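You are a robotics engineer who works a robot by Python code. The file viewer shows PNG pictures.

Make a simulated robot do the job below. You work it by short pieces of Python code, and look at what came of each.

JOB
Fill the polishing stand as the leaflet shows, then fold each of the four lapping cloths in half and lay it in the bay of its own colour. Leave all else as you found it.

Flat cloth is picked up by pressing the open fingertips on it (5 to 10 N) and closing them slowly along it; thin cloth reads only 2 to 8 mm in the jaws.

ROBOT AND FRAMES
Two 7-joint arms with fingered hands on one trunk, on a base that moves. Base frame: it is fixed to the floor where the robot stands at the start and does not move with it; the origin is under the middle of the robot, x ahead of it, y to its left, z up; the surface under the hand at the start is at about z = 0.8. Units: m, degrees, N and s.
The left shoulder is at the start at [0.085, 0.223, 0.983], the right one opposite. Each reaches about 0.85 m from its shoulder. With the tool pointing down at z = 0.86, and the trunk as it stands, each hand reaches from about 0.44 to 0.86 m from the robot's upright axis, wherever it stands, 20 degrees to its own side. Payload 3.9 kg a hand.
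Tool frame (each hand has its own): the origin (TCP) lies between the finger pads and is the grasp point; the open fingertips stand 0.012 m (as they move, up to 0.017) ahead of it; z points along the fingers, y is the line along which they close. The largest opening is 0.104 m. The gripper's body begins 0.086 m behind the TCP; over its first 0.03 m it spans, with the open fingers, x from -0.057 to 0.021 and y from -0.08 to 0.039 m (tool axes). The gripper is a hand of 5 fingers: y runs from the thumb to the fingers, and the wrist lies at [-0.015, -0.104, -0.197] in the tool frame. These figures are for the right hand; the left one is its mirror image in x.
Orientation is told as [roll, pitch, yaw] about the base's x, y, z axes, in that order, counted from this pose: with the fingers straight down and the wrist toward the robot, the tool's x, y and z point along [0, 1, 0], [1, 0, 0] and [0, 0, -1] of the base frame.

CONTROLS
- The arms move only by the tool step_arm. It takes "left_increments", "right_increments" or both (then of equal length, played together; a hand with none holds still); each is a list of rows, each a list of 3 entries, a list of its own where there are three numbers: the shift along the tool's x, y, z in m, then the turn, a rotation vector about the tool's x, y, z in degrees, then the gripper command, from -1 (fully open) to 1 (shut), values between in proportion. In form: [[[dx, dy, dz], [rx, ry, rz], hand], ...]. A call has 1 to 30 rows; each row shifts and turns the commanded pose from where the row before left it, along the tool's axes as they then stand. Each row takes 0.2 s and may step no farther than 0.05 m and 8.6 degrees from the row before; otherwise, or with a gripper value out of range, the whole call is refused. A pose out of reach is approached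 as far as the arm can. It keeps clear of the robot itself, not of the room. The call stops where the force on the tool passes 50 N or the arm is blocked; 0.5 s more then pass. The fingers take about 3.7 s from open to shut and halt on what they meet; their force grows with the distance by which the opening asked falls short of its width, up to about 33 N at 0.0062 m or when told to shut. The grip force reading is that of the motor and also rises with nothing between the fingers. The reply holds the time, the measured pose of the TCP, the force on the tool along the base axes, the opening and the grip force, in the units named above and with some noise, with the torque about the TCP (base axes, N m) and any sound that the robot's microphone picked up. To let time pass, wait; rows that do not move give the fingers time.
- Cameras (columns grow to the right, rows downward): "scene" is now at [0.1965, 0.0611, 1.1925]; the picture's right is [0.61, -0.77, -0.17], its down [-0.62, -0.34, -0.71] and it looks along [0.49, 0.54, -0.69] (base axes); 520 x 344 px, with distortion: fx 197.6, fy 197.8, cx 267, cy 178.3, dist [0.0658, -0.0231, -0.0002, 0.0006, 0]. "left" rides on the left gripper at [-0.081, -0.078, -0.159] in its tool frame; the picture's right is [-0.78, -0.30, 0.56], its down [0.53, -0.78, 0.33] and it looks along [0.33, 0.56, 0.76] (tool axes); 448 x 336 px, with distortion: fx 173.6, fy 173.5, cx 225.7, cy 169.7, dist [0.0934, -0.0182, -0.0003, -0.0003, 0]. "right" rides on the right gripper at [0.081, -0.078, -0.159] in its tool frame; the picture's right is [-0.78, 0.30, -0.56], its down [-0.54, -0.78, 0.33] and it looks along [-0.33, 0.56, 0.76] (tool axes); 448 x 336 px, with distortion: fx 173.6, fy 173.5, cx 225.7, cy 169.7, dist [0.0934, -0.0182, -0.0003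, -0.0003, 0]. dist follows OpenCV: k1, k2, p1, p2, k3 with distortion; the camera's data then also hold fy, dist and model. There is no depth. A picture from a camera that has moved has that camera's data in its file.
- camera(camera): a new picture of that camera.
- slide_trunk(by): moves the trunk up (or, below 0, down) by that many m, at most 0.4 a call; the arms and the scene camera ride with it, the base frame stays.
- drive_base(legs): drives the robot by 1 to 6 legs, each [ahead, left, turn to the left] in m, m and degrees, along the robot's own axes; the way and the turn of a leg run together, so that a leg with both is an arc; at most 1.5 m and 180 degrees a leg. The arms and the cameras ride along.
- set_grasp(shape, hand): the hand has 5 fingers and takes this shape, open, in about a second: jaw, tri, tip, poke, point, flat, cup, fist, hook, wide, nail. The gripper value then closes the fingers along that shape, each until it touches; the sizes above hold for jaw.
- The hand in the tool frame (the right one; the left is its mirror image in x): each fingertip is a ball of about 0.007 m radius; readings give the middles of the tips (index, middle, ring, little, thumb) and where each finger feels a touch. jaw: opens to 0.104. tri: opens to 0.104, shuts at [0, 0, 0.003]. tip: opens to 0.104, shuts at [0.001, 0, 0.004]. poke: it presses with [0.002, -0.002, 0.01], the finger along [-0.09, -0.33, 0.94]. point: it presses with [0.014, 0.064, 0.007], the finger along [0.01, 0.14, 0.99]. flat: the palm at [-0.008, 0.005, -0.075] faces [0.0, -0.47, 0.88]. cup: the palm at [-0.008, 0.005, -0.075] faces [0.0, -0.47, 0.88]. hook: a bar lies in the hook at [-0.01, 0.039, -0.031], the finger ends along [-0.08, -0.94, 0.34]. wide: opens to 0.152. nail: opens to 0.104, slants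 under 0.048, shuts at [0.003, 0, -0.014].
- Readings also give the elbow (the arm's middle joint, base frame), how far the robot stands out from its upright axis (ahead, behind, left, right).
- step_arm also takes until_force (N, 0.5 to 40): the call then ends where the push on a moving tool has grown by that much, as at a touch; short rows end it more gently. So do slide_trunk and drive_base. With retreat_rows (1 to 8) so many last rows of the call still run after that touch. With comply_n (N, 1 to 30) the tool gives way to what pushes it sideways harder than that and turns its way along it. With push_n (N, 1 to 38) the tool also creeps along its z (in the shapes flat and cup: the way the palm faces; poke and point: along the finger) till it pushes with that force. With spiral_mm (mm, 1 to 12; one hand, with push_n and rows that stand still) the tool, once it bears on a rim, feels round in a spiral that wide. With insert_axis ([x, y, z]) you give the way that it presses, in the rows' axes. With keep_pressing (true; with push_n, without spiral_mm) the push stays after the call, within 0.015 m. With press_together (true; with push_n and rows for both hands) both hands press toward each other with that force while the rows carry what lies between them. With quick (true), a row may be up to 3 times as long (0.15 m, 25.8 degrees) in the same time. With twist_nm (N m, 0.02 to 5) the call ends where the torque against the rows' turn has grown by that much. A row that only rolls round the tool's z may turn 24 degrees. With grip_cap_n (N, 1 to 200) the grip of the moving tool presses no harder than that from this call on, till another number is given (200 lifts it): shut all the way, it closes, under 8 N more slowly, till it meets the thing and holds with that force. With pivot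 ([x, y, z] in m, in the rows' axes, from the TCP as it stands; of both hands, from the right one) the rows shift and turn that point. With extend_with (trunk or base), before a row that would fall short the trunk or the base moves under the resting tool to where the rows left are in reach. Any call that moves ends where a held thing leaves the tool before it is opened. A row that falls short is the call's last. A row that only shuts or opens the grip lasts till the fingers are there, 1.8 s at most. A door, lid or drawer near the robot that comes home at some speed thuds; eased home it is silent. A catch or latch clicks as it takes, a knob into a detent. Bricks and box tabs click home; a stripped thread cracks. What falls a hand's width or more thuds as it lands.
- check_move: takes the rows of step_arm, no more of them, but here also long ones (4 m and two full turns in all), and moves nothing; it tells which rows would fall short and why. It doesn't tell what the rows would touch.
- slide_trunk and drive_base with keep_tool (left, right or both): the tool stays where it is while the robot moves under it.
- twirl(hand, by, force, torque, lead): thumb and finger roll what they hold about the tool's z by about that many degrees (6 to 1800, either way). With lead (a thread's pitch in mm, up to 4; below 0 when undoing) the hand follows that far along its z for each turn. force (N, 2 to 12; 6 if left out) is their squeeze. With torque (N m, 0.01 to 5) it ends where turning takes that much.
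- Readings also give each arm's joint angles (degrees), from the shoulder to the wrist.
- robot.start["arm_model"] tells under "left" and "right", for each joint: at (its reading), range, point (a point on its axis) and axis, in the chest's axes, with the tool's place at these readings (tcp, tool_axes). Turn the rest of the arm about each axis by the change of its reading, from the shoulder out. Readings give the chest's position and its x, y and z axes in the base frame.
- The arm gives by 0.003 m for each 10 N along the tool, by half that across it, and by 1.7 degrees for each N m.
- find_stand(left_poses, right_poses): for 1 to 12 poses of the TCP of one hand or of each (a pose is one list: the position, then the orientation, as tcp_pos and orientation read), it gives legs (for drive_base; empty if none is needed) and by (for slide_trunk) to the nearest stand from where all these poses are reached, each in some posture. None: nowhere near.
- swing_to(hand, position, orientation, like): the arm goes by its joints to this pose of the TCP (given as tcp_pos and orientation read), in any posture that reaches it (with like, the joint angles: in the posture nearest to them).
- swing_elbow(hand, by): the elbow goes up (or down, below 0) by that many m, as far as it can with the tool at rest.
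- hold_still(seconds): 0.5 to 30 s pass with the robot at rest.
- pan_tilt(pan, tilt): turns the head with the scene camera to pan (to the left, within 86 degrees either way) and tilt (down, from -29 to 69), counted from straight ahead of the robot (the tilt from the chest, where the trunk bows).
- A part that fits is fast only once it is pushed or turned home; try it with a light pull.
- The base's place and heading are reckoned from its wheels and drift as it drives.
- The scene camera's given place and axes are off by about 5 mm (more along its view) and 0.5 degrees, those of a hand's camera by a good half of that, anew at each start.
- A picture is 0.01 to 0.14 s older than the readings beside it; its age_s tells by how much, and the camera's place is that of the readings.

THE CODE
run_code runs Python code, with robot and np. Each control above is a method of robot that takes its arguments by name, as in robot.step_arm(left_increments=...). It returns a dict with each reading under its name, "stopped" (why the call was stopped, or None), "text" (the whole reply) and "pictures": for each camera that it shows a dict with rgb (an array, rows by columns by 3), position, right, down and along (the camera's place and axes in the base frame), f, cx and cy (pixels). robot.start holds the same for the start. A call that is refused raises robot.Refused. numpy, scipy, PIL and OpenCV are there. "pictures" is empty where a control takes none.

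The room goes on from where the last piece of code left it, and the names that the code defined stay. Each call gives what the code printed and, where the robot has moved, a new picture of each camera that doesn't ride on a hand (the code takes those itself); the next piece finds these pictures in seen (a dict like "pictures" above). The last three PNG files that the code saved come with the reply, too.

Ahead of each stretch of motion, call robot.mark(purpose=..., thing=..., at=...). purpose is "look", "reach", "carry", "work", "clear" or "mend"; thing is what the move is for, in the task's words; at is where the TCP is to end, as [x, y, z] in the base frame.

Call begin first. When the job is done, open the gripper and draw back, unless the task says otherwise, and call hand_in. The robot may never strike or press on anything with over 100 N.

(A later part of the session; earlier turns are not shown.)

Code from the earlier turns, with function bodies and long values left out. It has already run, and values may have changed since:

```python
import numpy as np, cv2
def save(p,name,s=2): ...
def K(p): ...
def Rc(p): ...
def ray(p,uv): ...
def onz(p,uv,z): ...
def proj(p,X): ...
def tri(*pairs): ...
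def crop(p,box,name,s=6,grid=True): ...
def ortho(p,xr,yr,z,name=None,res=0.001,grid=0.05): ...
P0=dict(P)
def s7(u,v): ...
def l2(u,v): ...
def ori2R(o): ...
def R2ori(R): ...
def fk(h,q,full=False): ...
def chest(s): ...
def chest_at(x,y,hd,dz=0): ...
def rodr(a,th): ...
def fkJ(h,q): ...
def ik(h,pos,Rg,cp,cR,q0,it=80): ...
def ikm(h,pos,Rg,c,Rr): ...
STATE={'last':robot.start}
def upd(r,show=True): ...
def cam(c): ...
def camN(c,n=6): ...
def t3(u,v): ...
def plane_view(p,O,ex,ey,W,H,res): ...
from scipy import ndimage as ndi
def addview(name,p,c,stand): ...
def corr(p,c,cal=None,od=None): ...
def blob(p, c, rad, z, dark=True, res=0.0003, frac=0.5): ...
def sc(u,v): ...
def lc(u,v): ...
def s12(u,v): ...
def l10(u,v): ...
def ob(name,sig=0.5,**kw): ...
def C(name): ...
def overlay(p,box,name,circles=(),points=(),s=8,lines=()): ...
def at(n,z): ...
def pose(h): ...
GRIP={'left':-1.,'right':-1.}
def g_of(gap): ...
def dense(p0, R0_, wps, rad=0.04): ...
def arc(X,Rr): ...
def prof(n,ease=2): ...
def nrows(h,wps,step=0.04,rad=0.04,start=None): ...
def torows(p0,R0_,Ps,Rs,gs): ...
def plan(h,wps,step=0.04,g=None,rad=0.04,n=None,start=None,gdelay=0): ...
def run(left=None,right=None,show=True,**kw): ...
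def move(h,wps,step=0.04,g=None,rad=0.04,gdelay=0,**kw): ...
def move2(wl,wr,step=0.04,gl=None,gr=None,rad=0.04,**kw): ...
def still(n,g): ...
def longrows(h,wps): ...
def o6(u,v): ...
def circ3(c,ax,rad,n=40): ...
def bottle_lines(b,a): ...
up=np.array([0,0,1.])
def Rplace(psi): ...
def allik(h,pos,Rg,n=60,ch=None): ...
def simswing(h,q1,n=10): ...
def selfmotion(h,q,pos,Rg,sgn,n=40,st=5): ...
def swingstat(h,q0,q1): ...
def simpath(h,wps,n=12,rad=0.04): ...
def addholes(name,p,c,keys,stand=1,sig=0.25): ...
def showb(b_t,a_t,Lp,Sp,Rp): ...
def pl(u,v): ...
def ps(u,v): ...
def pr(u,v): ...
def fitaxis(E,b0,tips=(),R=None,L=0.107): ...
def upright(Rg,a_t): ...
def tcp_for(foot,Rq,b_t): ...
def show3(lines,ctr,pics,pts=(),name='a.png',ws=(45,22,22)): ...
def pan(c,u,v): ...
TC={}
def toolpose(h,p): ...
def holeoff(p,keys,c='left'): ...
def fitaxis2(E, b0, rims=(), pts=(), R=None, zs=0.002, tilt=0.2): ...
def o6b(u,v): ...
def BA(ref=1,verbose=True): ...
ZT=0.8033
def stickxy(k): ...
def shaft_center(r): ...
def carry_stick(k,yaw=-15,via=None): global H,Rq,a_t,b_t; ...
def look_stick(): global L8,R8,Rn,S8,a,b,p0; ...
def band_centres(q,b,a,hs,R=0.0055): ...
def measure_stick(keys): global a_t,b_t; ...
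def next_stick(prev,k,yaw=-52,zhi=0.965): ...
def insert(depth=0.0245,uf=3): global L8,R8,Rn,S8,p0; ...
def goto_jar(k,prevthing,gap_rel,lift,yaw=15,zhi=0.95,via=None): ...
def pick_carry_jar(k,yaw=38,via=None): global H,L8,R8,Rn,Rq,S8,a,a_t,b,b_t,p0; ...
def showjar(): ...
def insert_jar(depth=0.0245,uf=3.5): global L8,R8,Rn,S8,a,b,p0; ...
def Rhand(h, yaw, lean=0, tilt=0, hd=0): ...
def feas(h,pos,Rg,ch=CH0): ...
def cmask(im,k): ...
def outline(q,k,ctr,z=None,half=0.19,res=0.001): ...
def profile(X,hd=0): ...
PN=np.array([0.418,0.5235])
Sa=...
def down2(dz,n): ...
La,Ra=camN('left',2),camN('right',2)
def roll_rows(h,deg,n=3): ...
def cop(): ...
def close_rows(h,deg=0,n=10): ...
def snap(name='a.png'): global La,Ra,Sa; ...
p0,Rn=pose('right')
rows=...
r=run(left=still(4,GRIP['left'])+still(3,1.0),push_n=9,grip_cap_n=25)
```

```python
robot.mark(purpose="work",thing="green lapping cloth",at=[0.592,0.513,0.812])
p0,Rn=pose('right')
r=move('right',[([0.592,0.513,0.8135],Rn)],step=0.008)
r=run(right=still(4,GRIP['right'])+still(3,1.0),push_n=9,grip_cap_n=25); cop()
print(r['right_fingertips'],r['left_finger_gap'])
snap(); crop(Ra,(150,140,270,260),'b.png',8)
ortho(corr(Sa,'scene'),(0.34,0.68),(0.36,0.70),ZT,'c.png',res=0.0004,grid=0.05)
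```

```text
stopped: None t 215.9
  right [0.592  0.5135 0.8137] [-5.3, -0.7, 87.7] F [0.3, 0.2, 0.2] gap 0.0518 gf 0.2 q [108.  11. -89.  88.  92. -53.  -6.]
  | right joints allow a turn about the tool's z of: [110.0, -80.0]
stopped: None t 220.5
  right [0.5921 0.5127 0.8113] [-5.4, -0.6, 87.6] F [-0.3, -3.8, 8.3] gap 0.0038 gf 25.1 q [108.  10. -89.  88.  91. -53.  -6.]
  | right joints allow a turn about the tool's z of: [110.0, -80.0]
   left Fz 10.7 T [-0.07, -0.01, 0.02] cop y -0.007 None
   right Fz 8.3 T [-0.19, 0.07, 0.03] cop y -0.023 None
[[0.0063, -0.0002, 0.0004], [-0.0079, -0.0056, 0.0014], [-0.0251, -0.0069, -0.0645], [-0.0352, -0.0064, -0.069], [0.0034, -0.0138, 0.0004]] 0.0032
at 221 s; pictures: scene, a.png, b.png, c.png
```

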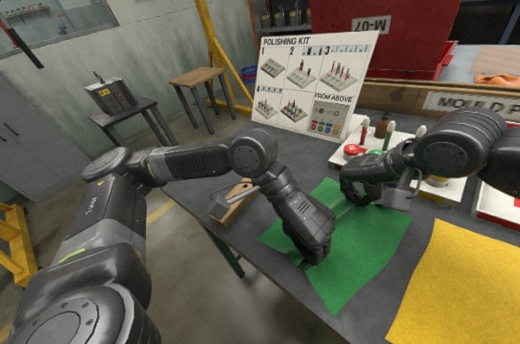

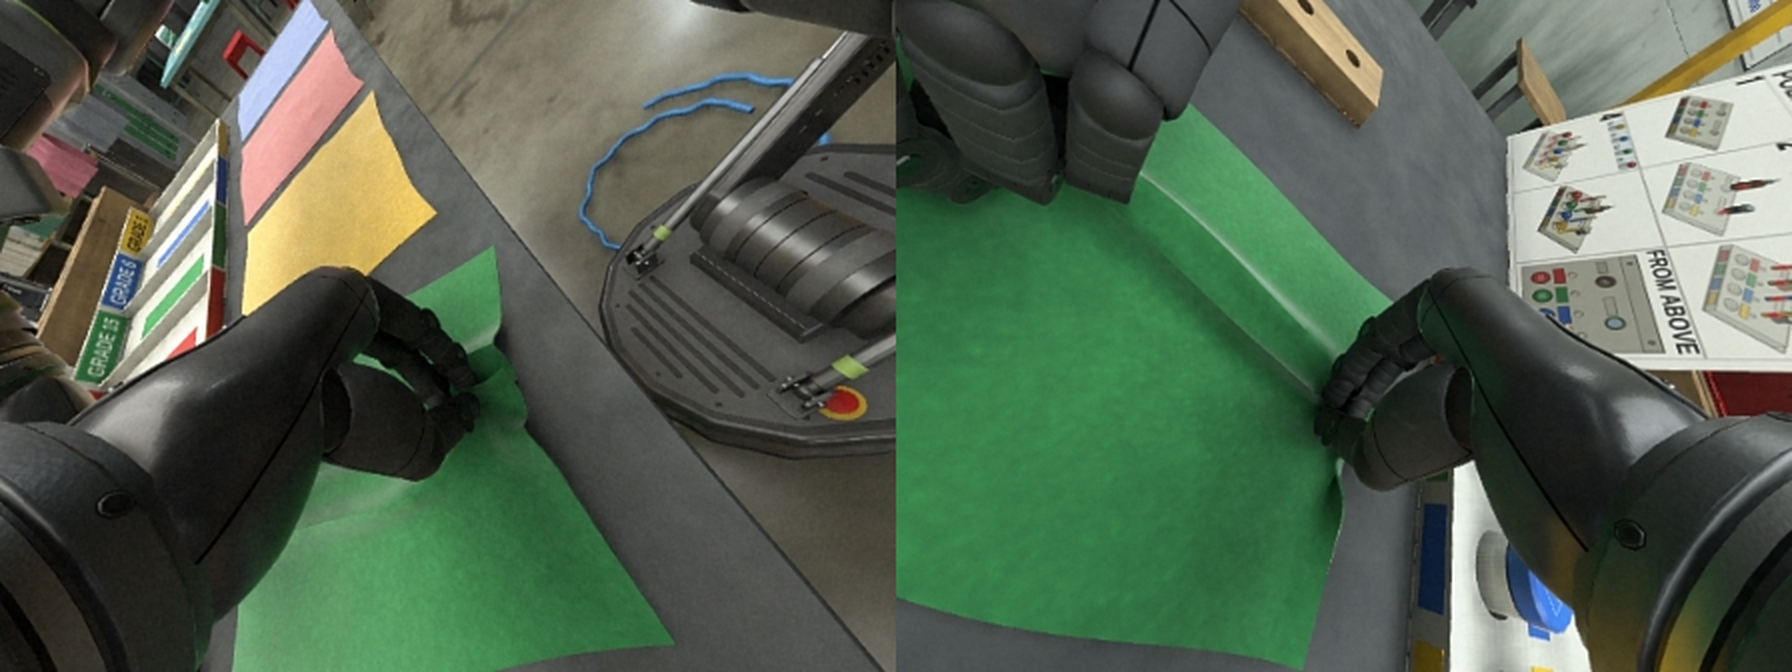

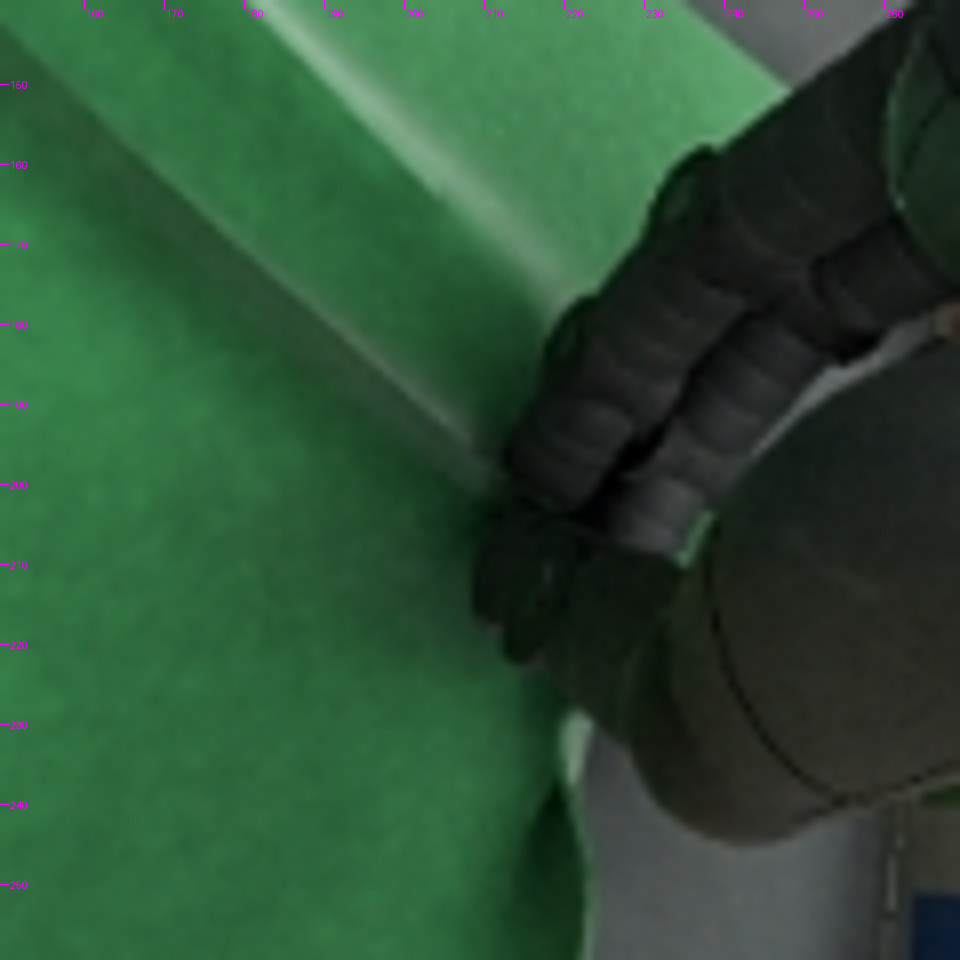

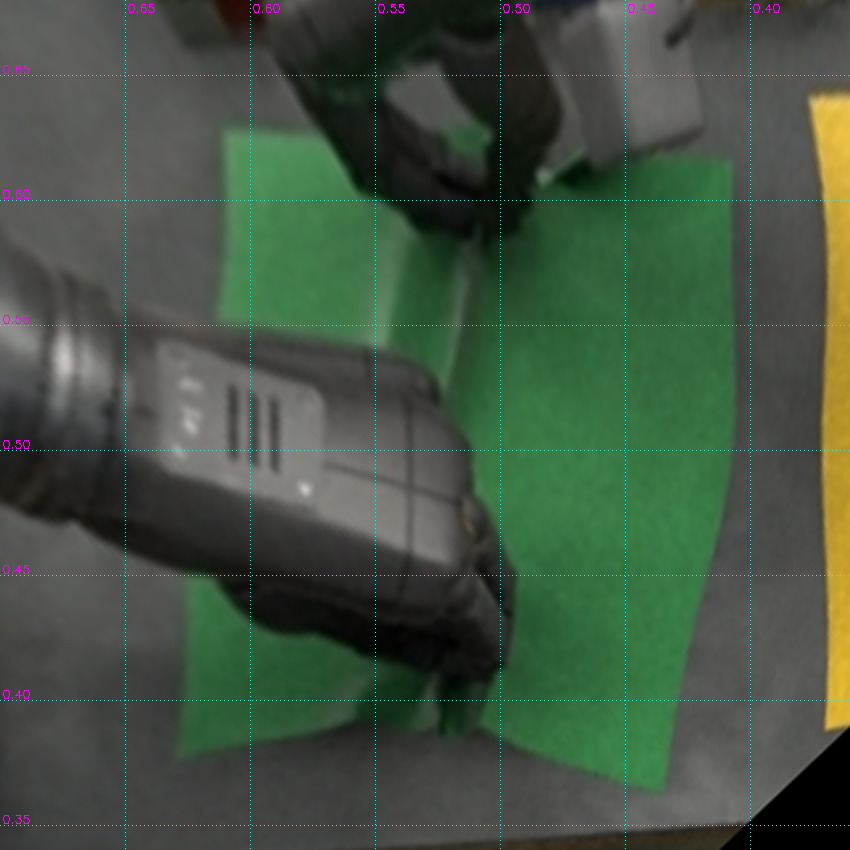

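```python
def lift2(zs):
    out={}
    for h in ('left','right'):
        p0,Rn=pose(h); out[h]=torows(p0,Rn,[p0+[0,0,z] for z in zs],[Rn]*len(zs),[1]*len(zs))
    return out
robot.mark(purpose="work",thing="green lapping cloth",at=[0.42,0.52,0.955])
r=run(**lift2([0.004,0.010,0.018,0.030,0.045,0.062,0.080,0.098,0.115,0.130,0.141,0.147]))
print(r['left_fingertips'],r['right_fingertips'])
snap(); crop(Sa,(220,90,480,320),'b.png',4)
```

```text
stopped: None t 223.4
  left [0.4192 0.5217 0.9535] [0.2, -0.7, -90.0] F [0.1, 0.2, 0.0] gap 0.002 gf 25.1 q [110.  62. -59. 125. 129. -82. -23.]
  right [0.5923 0.5131 0.9544] [-5.2, -0.7, 87.7] F [0.1, 0.2, -0.1] gap 0.0025 gf 25.1 q [120.   8. -79.  80. 103. -67.  -9.]
  | left joints allow a turn about the tool's z of: [160.0, -70.0]
  | right joints allow a turn about the tool's z of: [110.0, -60.0]
[[-0.0081, 0.0096, 0.0031], [0.0094, -0.0032, 0.0027], [0.0259, -0.0035, -0.0646], [0.0374, -0.0054, -0.0699], [-0.0039, -0.0039, -0.0002]] [[0.007, 0.0017, 0.0005], [-0.0079, -0.0056, 0.0014], [-0.0255, -0.0035, -0.0657], [-0.0371, -0.0048, -0.0703], [0.003, -0.0129, 0.0017]]
at 224 s; pictures: scene, a.png, b.png
```

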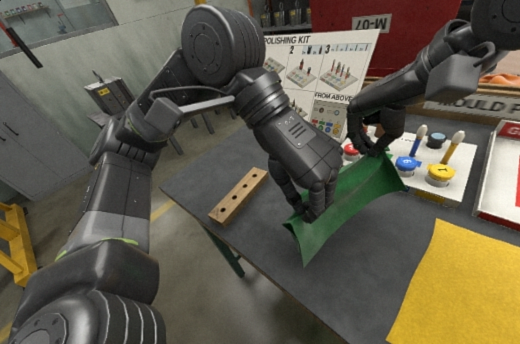

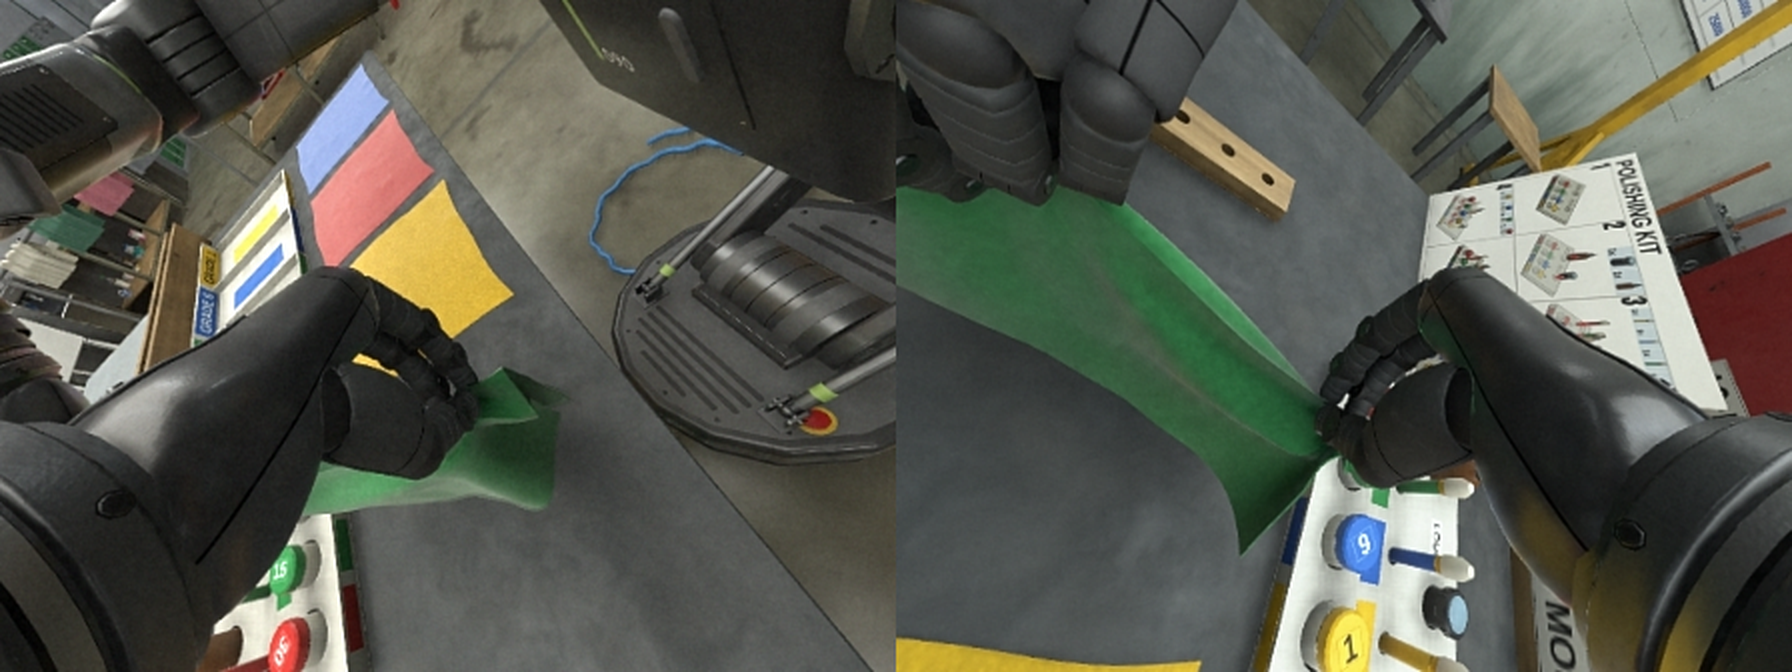

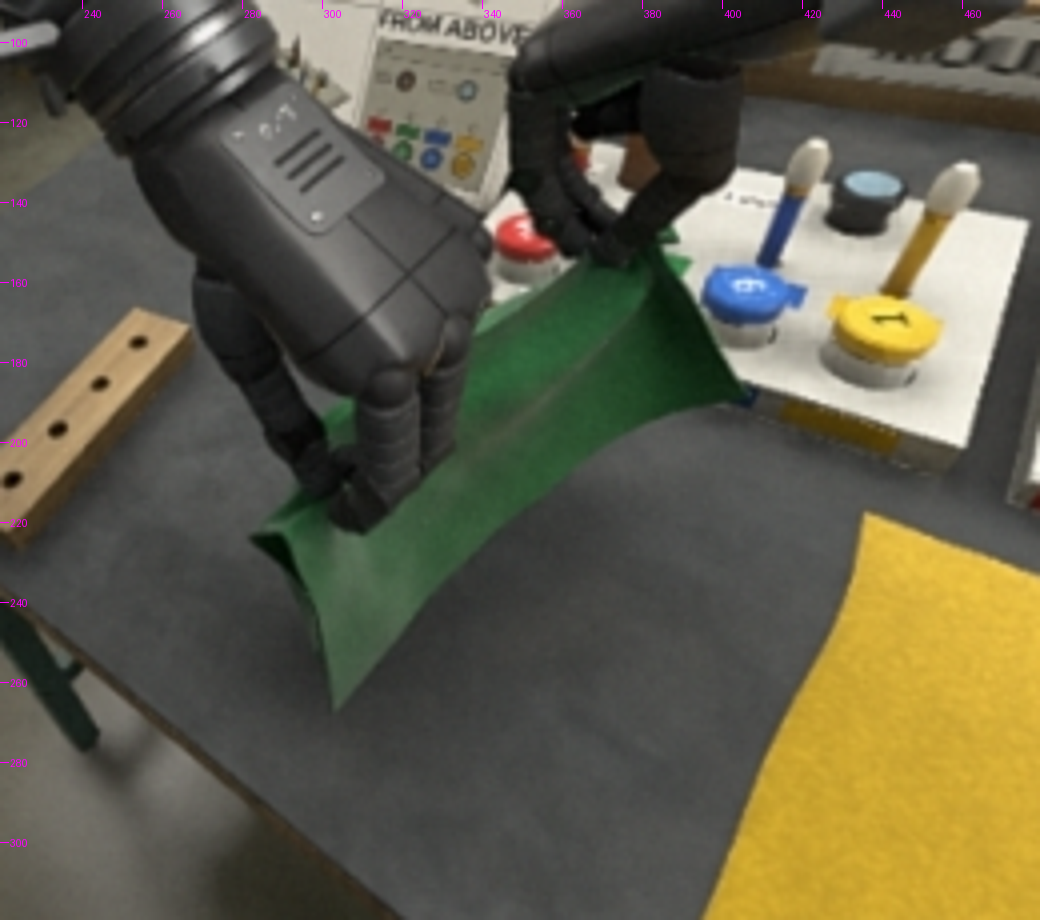

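```python
qL,qS,qR=corr(La,'left'),corr(Sa,'scene'),corr(Ra,'right')
print('R near',tri((qS,(303.2,267.5)),(qL,l2(570,402))))
print('R far',tri((qS,(405.7,189)),(qR,l2(345,555))))
print('ridge near end',tri((qS,(282,223.5)),(qL,l2(501,366))))
crop(La,(200,165,300,270),'a.png',9); crop(Sa,(270,200,330,280),'b.png',10)
# bay geometry from the first pictures
S0,L0,R0_=C('S0'),C('L0'),C('R0')
print('front left top',tri((S0,s7(1333,342)),(L0,(170+953/10-.5,75+372/10-.5)),(R0_,l2(172,109))))
print('div1 front top',tri((S0,t3(1113,449)),(L0,l2(647,128)),(R0_,l2(326,212))))
print('div2 front top',tri((S0,t3(1348,499)),(L0,l2(795,1)),(R0_,l2(427,282))))
print('back left top',tri((S0,t3(1050,270)),(L0,l2(447,121))))
print('back div1 top',tri((S0,t3(1201,283)),(L0,l2(525,36)),(R0_,l2(404,89))))
print('red label',[tri((S0,t3(*a)),(L0,l2(*b_)),(R0_,l2(*c_)))[0].round(4) for a,b_,c_ in (((1018,407),(546,180),(256,131)),((1074,419),(582,148),(302,165)),((1123,337),(525,102),(351,101)),((1071,332),(498,130),(316,73)))])
crop(P0['right'],(80,0,310,190),'c.png',6)
```

```text
R near (array([0.38728385, 0.50831766, 0.8280258 ]), [0.0004, 0.0004])
R far (array([0.60052914, 0.43484817, 0.88706484]), [0.0017, 0.0017])
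ridge near end (array([0.37894354, 0.52569893, 0.96787542]), [0.0039, 0.0039])
front left top (array([0.68388964, 0.33221452, 0.81952989]), [0.0004, 0.0008, 0.0006])
div1 front top (array([0.69520184, 0.16617947, 0.81940774]), [0.0023, 0.0031, 0.0031])
div2 front top (array([0.71397749, 0.00250097, 0.81064537]), [0.0013, 0.0008, 0.0007])
back left top (array([0.98123153, 0.35299687, 0.84709218]), [0.0015, 0.0015])
back div1 top (array([0.99227821, 0.18630245, 0.84435769]), [0.0005, 0.0012, 0.0007])
red label [array([0.749 , 0.2815, 0.8042]), array([0.753 , 0.2231, 0.8031]), array([0.923 , 0.2364, 0.8064]), array([0.9168, 0.2925, 0.8064])]
at 224 s; pictures: a.png, b.png, c.png
```

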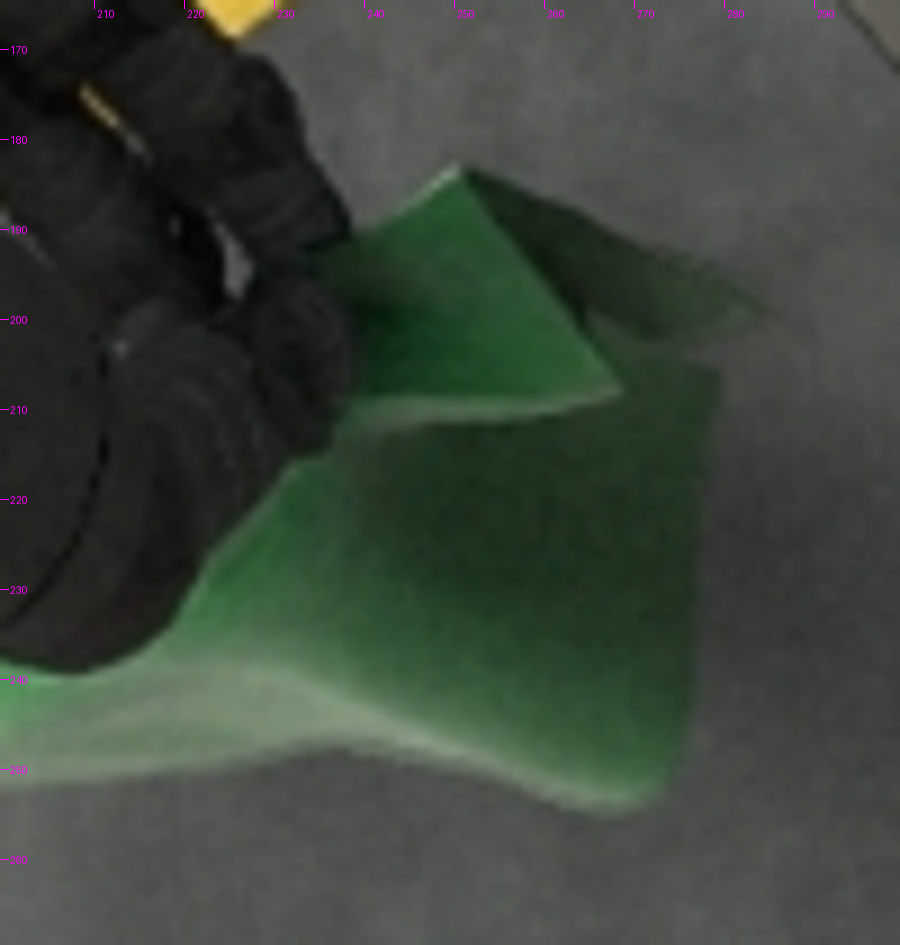

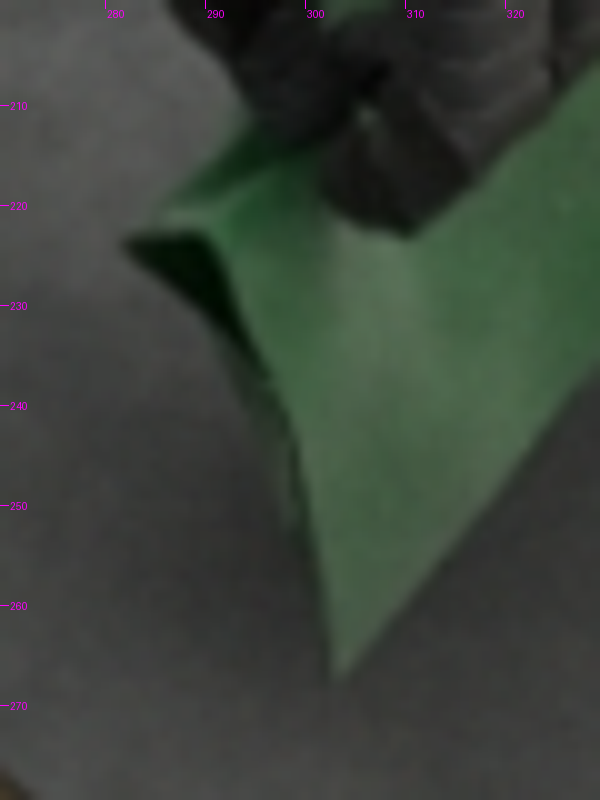

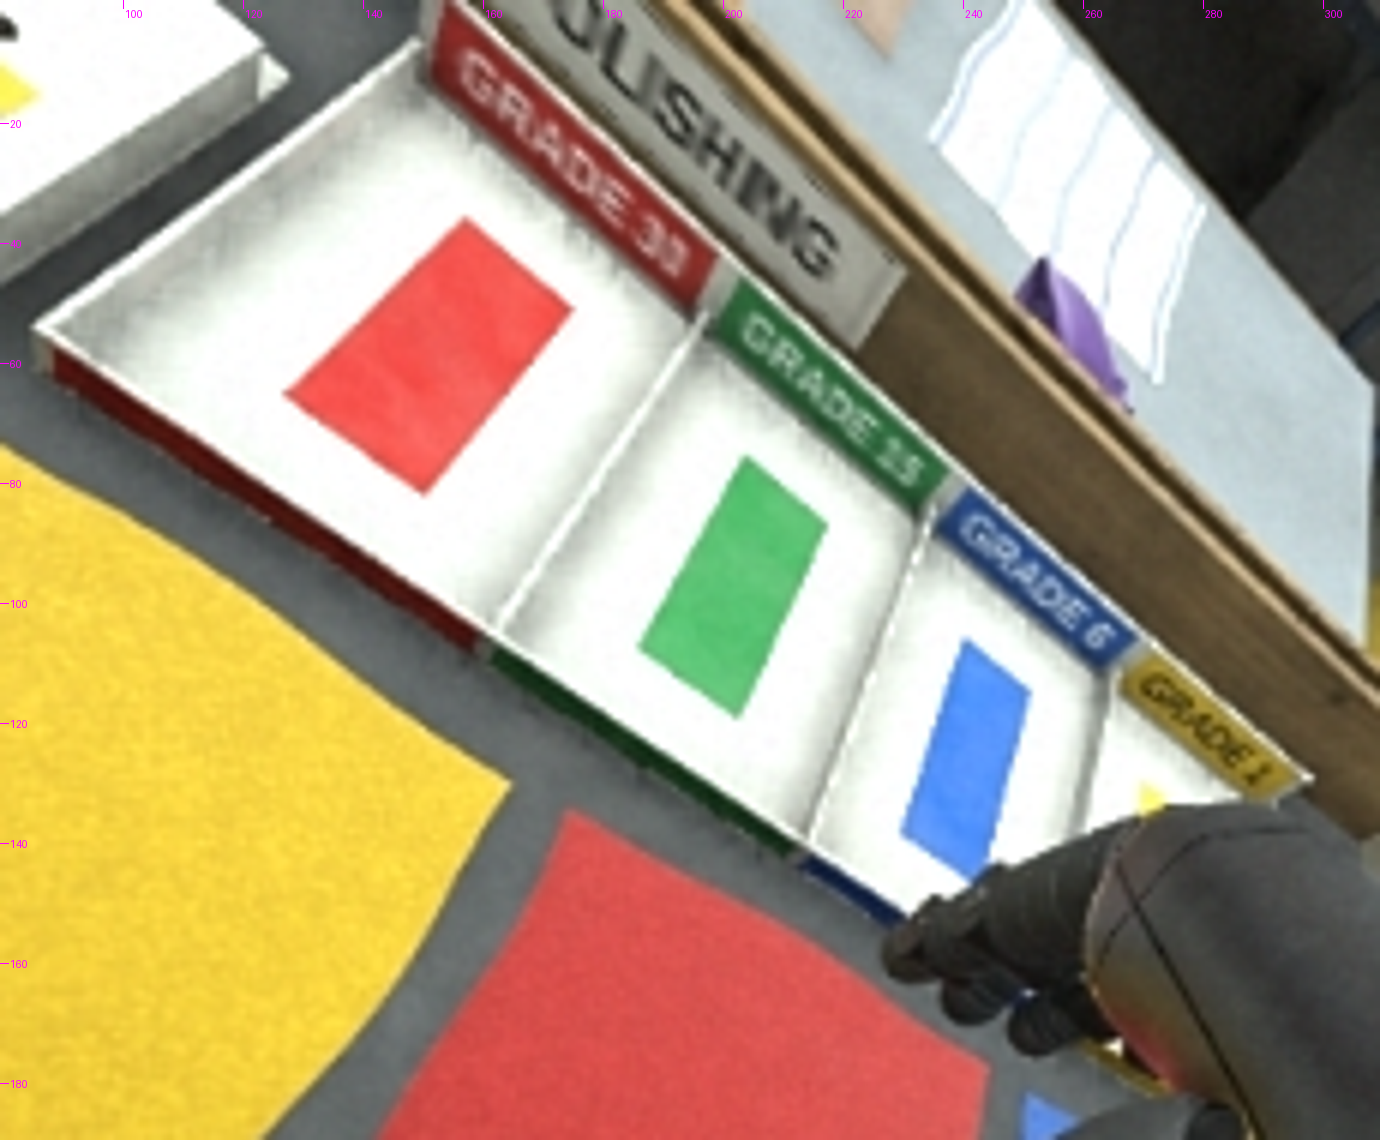

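```python
HD=4.0; eu=np.array([np.cos(np.radians(HD)),np.sin(np.radians(HD)),0]); ev=np.array([-eu[1],eu[0],0])
BAY={k:np.array([0.8355,0.2584,0.803])-ev*0.166*i for i,k in enumerate('rgby')}
def drive_to(u,v,hd=HD):
    x,y,h0=STATE['last']['robot x, y, heading']; T=eu*u+ev*v; d=T[:2]-[x,y]; hm=np.radians((h0+hd)/2)
    leg=[float(d@[np.cos(hm),np.sin(hm)]),float(d@[-np.sin(hm),np.cos(hm)]),float(hd-h0)]; print('leg',np.round(leg,3))
    t0=STATE['last']['clock']; r=upd(robot.drive_base(legs=[leg]),False); x,y,h0=r['robot x, y, heading']
    print('stopped',r['stopped'],'dt',round(r['clock']-t0,1),'u,v',round(x*eu[0]+y*eu[1],3),round(x*ev[0]+y*ev[1],3),h0,'gaps',r['left_finger_gap'],r['right_finger_gap']); return r
robot.mark(purpose="carry",thing="green lapping cloth",at=[0.765,0.035,0.83])
pl_,Rl_=pose('left'); pr2,Rr2=pose('right')
r=move2([(pl_+[0.01,-0.02,0.04],Rl_)],[(pr2+[0.013,-0.002,0.04],Rr2)],step=0.02)
r=drive_to(0.19,BAY['g']@ev+0.04)
robot.mark(purpose="look",thing="green bay",at=[float(a) for a in pose('left')[0]])
r=upd(robot.pan_tilt(pan=-3,tilt=27),False)
snap(); save(Sa,'b.png',3)
```

```text
stopped: None t 225.5
  left [0.4298 0.5017 0.9932] [0.1, -0.7, -90.0] F [0.2, 0.4, -0.1] gap 0.002 gf 25.2 q [115.  54. -58. 119. 130. -85. -19.]
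  right [0.606  0.5115 0.9939] [-5.1, -0.7, 87.6] F [-0.2, 0.1, 0.0] gap 0.0025 gf 25.2 q [123.   6. -77.  72. 107. -71. -14.]
  | left joints allow a turn about the tool's z of: [150.0, -200.0]
  | right joints allow a turn about the tool's z of: [100.0, -50.0]
leg [ 0.072 -0.255 -1.2  ]
stopped None dt 2.8 u,v 0.194 0.068 4.0 gaps 0.002 0.0025
at 230 s; pictures: scene, a.png, b.png
```

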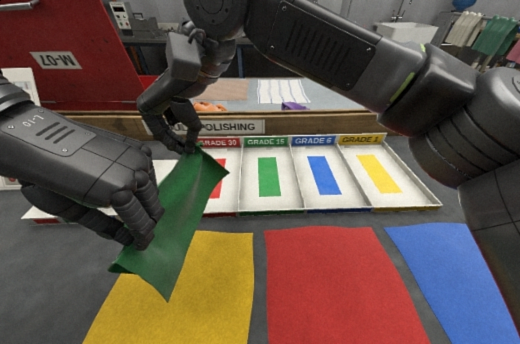

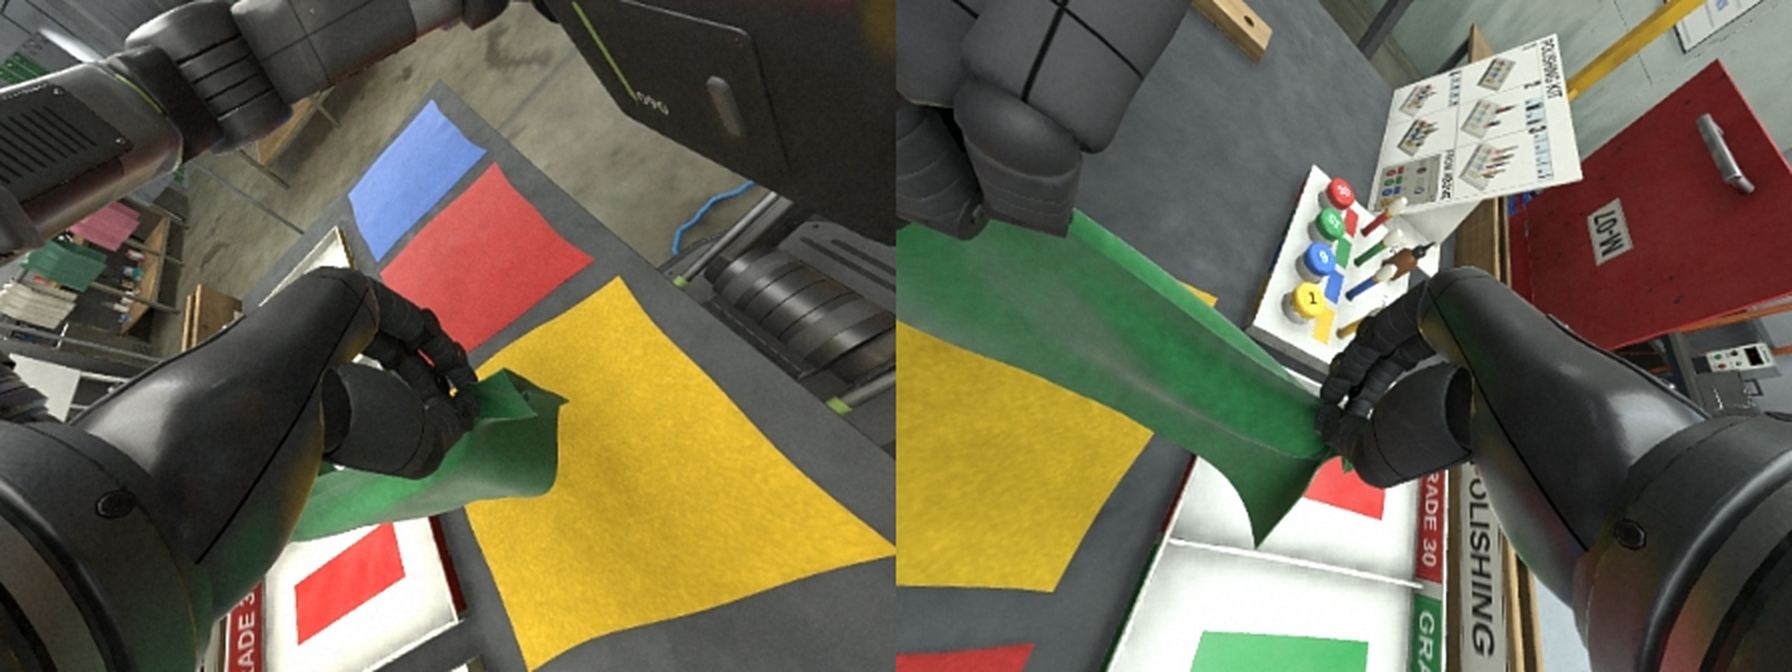

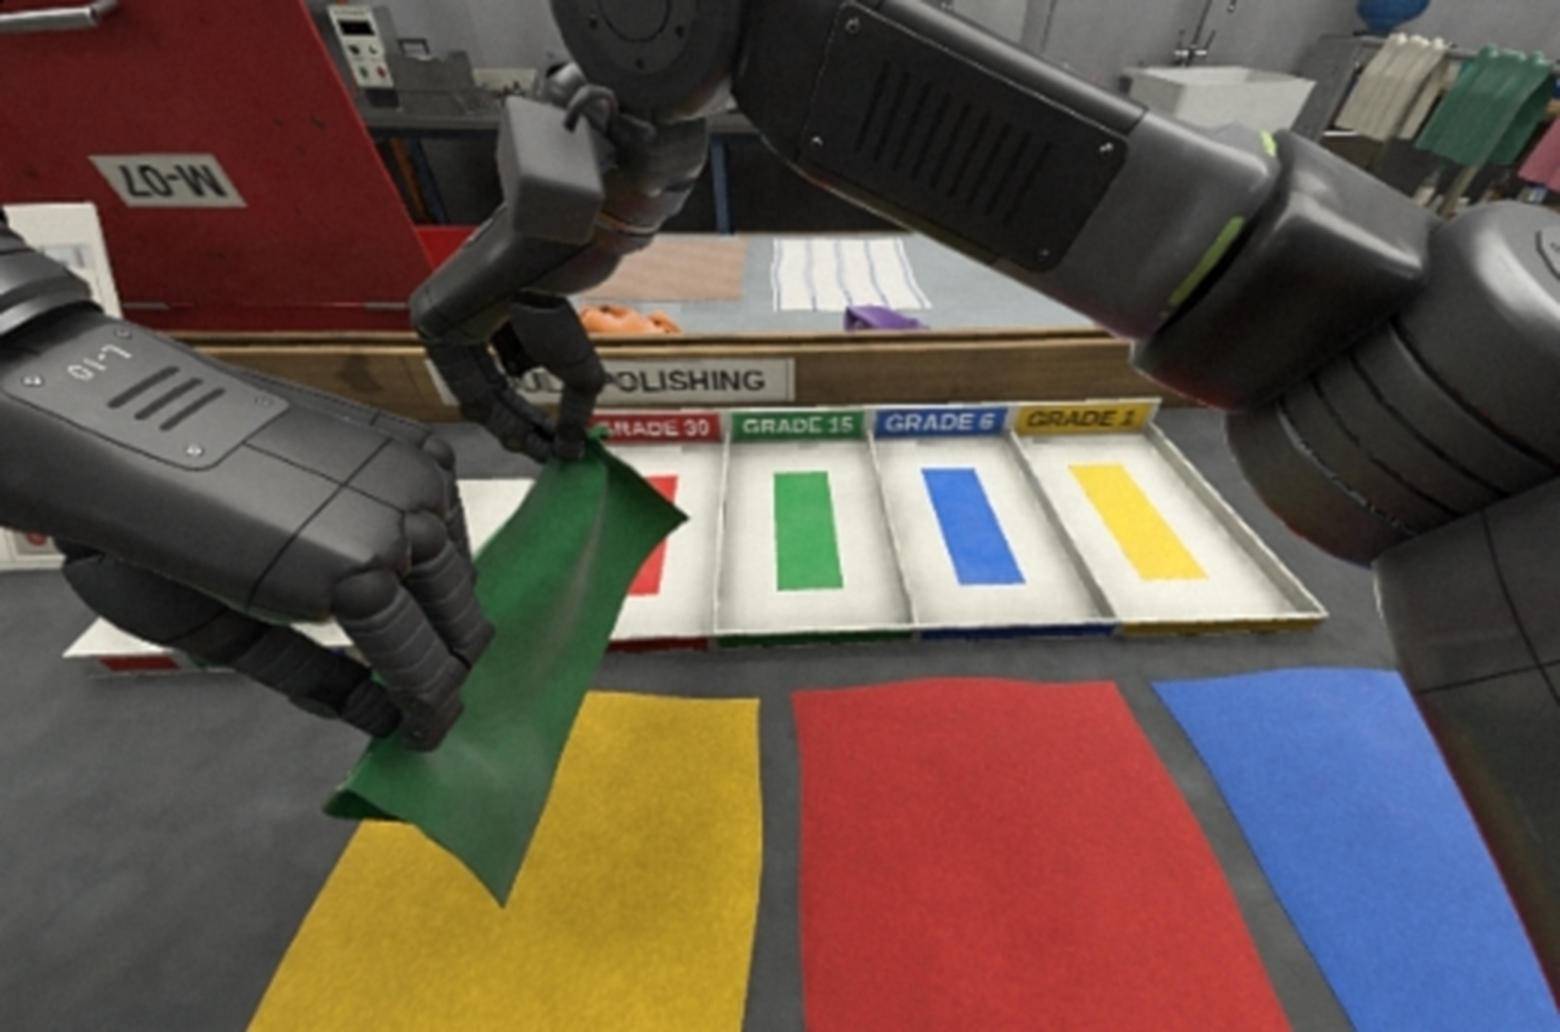

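```python
def W(u,v,z): return eu*u+ev*v+up*z
def UV(X): X=np.array(X); return np.stack([X@eu,X@ev,X[...,2]],-1)
RT=np.stack([eu,ev,up],1)
def tq(p,c):
    q=corr(p,c); return dict(q,position=RT.T@q['position'],right=RT.T@q['right'],down=RT.T@q['down'],along=RT.T@q['along'])
def label(q,k,ctr,z=0.8045):
    im=ortho(q,(ctr[0]-0.12,ctr[0]+0.12),(ctr[1]-0.07,ctr[1]+0.07),z,res=0.001); m=cmask(im,k); lab,n=ndi.label(m)
    if n==0: return None
    m=lab==np.argmax(np.bincount(lab.ravel())[1:])+1; rr,cc=np.nonzero(m); X=np.c_[ctr[0]+0.12-rr*0.001,ctr[1]+0.07-cc*0.001]
    w,V=np.linalg.eigh(np.cov(X.T)); d=V[:,1]*np.sign(V[0,1]); return X.mean(0).round(4),round(np.degrees(np.arctan2(d[1],d[0])),1),m.sum()
for k in 'rgby': print(k,UV(BAY[k]).round(4),label(tq(Sa,'scene'),k,UV(BAY[k])),label(tq(La,'left'),k,UV(BAY[k])) if k=='r' else '')
ortho(tq(Sa,'scene'),(0.38,1.12),(-0.52,0.42),0.8035,'a.png',res=0.0007)
ortho(tq(Ra,'right'),(0.6,1.12),(-0.1,0.42),0.819,'b.png',res=0.0007)
print(UV(pose('left')[0]),UV(pose('right')[0]))
print('rail top',UV(tri((corr(Sa,'scene'),t3(795,358)),(C('S0'),t3(1312,231)),(C('R0'),(80+908/6-.5,270/6-.5)))[0]))
```

```text
r [0.8515 0.1995 0.803 ] (array([0.7934, 0.1815]), np.float64(-8.8), np.int64(1177)) (array([0.8542, 0.1993]), np.float64(-0.1), np.int64(10358))
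g [0.8515 0.0335 0.803 ] (array([0.855 , 0.0376]), np.float64(0.3), np.int64(9354)) 
b [ 0.8515 -0.1325  0.803 ] (array([ 0.856, -0.127]), np.float64(0.4), np.int64(10016)) 
y [ 0.8515 -0.2985  0.803 ] (array([ 0.857 , -0.2917]), np.float64(-0.0), np.int64(10525)) 
[0.54223317 0.20517552 0.9931    ] [0.71865689 0.19935465 0.9939    ]
rail top [1.07794603 0.03736812 0.87263454]
at 230 s; pictures: a.png, b.png
```

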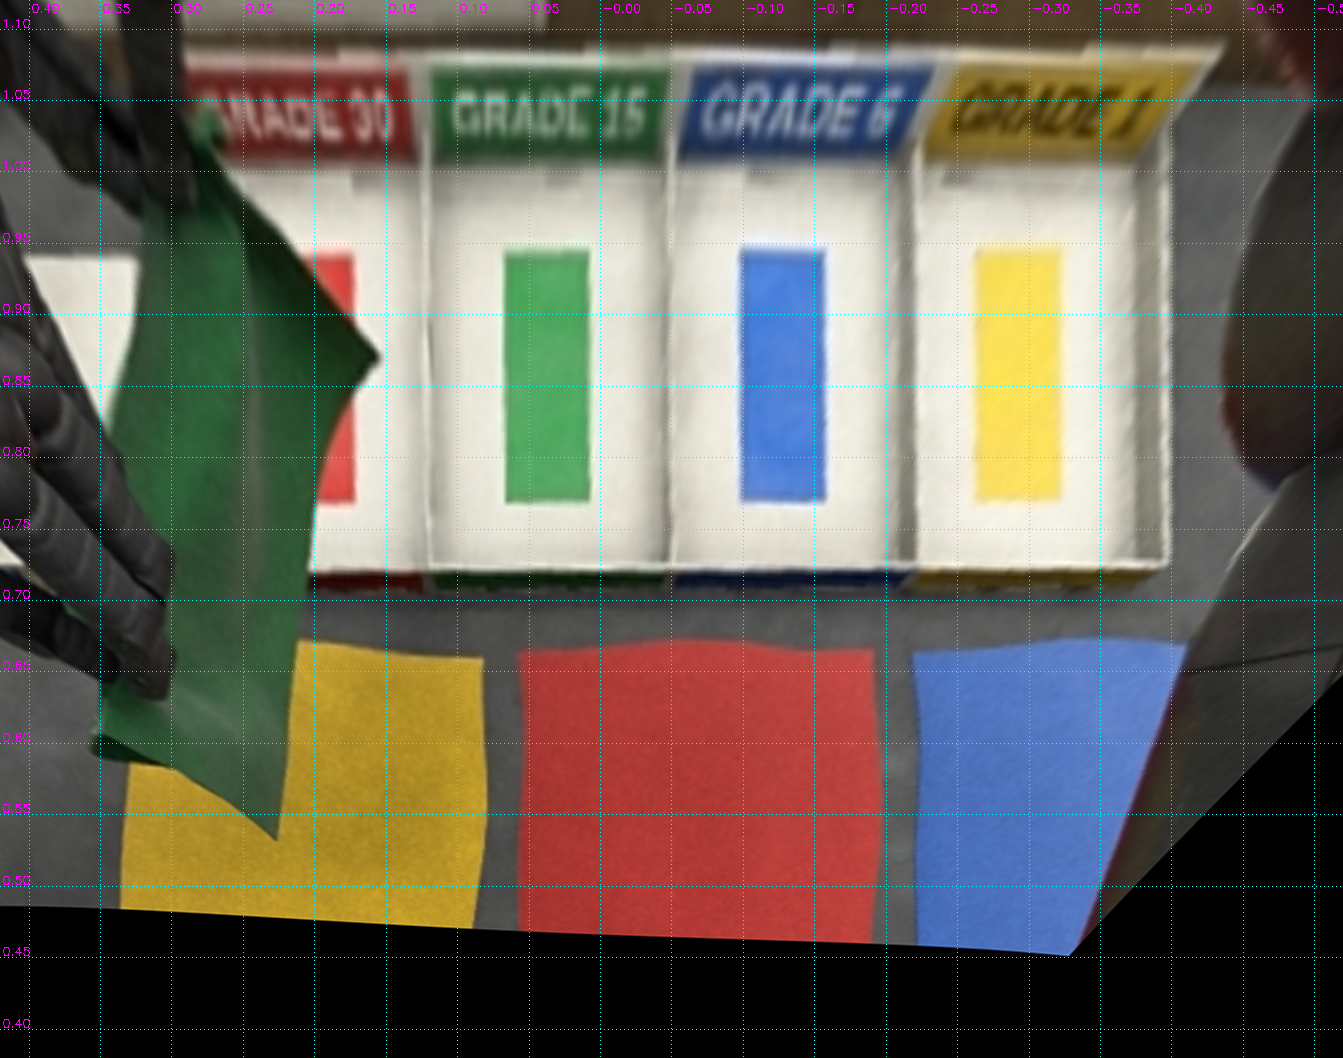

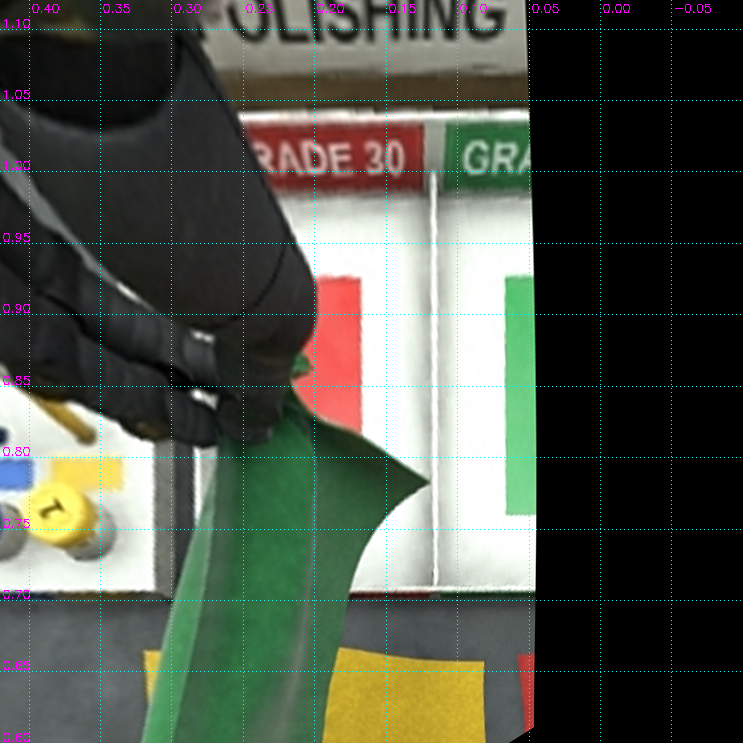

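```python
def campose(h,pos,ori,base):
    Rt=ori2R(ori); p=dict(La); Rz=rodr(up,-np.radians(base[2])); Rc_=Rz@Rt@TC[h][1]
    p.update(position=Rz@(np.array(pos)+Rt@TC[h][0]-[base[0],base[1],0]),right=Rc_[:,0],down=Rc_[:,1],along=Rc_[:,2]); return corr(p,h)
s_=STATE['last']
q1_=campose('left',[0.4192,0.5217,0.9535],[0.2,-0.7,-90],[0.0923,0.3354,5.2]); q2_=campose('left',s_['left_tcp_pos'],s_['left_orientation'],s_['robot x, y, heading'])
print('chest corner',tri((q1_,l2(601,85)),(q2_,l2(641,122))),'seam end',tri((q1_,l2(753,127)),(q2_,l2(787,170))))
BAY={k:W(0.854,0.035+0.1655*(1-i),0.803) for i,k in enumerate('rgby')}
ch=chest(STATE['last'])
for v,z in ((0.26,0.95),(0.23,0.93),(0.19,0.87),(0.12,0.85),(-0.015,0.835)):
    out=[]
    for yaw in (90,80,70):
        for lean in range(0,45,3):
            if feas('right',W(0.942,v,z),Rhand('right',yaw,lean,0,HD),ch)[1]<8e-4: break
        out.append((yaw,lean))
    print(v,z,out,'left',round(feas('left',W(0.766,v,z),Rhand('left',-90,0,0,HD),ch)[1],4))
```

```text
chest corner (array([ 0.1468227 , -0.02199262,  0.90135545]), [0.003, 0.003]) seam end (array([0.10426529, 0.06185858, 0.85312722]), [0.0014, 0.0014])
0.26 0.95 [(90, 42), (80, 42), (70, 36)] left 0.0001
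0.23 0.93 [(90, 39), (80, 33), (70, 30)] left 0.0
0.19 0.87 [(90, 30), (80, 27), (70, 21)] left 0.0001
0.12 0.85 [(90, 24), (80, 18), (70, 12)] left 0.0
-0.015 0.835 [(90, 15), (80, 12), (70, 6)] left 0.0001
at 230 s; pictures: none, as the robot has not moved
```

```python
robot.mark(purpose="carry",thing="green lapping cloth",at=[float(a) for a in W(0.766,-0.015,0.835)])
r=drive_to(0.225,0.16)
print(UV(pose('left')[0]),UV(pose('right')[0]))
ch=chest(STATE['last'])
for v,z in ((0.26,0.95),(0.23,0.93),(0.19,0.87),(0.12,0.85),(-0.015,0.835)):
    out=[]
    for yaw in (90,80,70):
        for lean in range(0,45,3):
            if feas('right',W(0.942,v,z),Rhand('right',yaw,lean,0,HD),ch)[1]<8e-4: break
        out.append((yaw,lean))
    print(v,z,out,'left',round(feas('left',W(0.766,v,z),Rhand('left',-90,0,0,HD),ch)[1],4),round(feas('left',W(0.766,v,z),Rhand('left',-90,0,20,HD),ch)[1],4))
snap()
for k in 'gby': print(k,UV(BAY[k]).round(4),label(tq(Sa,'scene'),k,UV(BAY[k])))
```

```text
leg [0.031 0.092 0.   ]
stopped None dt 1.9 u,v 0.221 0.161 4.3 gaps 0.002 0.0025
[0.57347685 0.29932542 0.9934    ] [0.74987964 0.29320527 0.9941    ]
0.26 0.95 [(90, 24), (80, 18), (70, 12)] left 0.0 0.0001
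0.23 0.93 [(90, 18), (80, 15), (70, 9)] left 0.0001 0.0002
0.19 0.87 [(90, 12), (80, 9), (70, 3)] left 0.0 0.0
0.12 0.85 [(90, 9), (80, 3), (70, 0)] left 0.0 0.0
-0.015 0.835 [(90, 9), (80, 3), (70, 0)] left 0.0002 0.0001
g [0.854 0.035 0.803] (array([0.8541, 0.0386]), np.float64(0.5), np.int64(9269))
b [ 0.854  -0.1305  0.803 ] (array([ 0.8561, -0.126 ]), np.float64(0.1), np.int64(10000))
y [ 0.854 -0.296  0.803] (array([ 0.8574, -0.2907]), np.float64(-0.0), np.int64(10467))
at 234 s; pictures: scene, a.png
```

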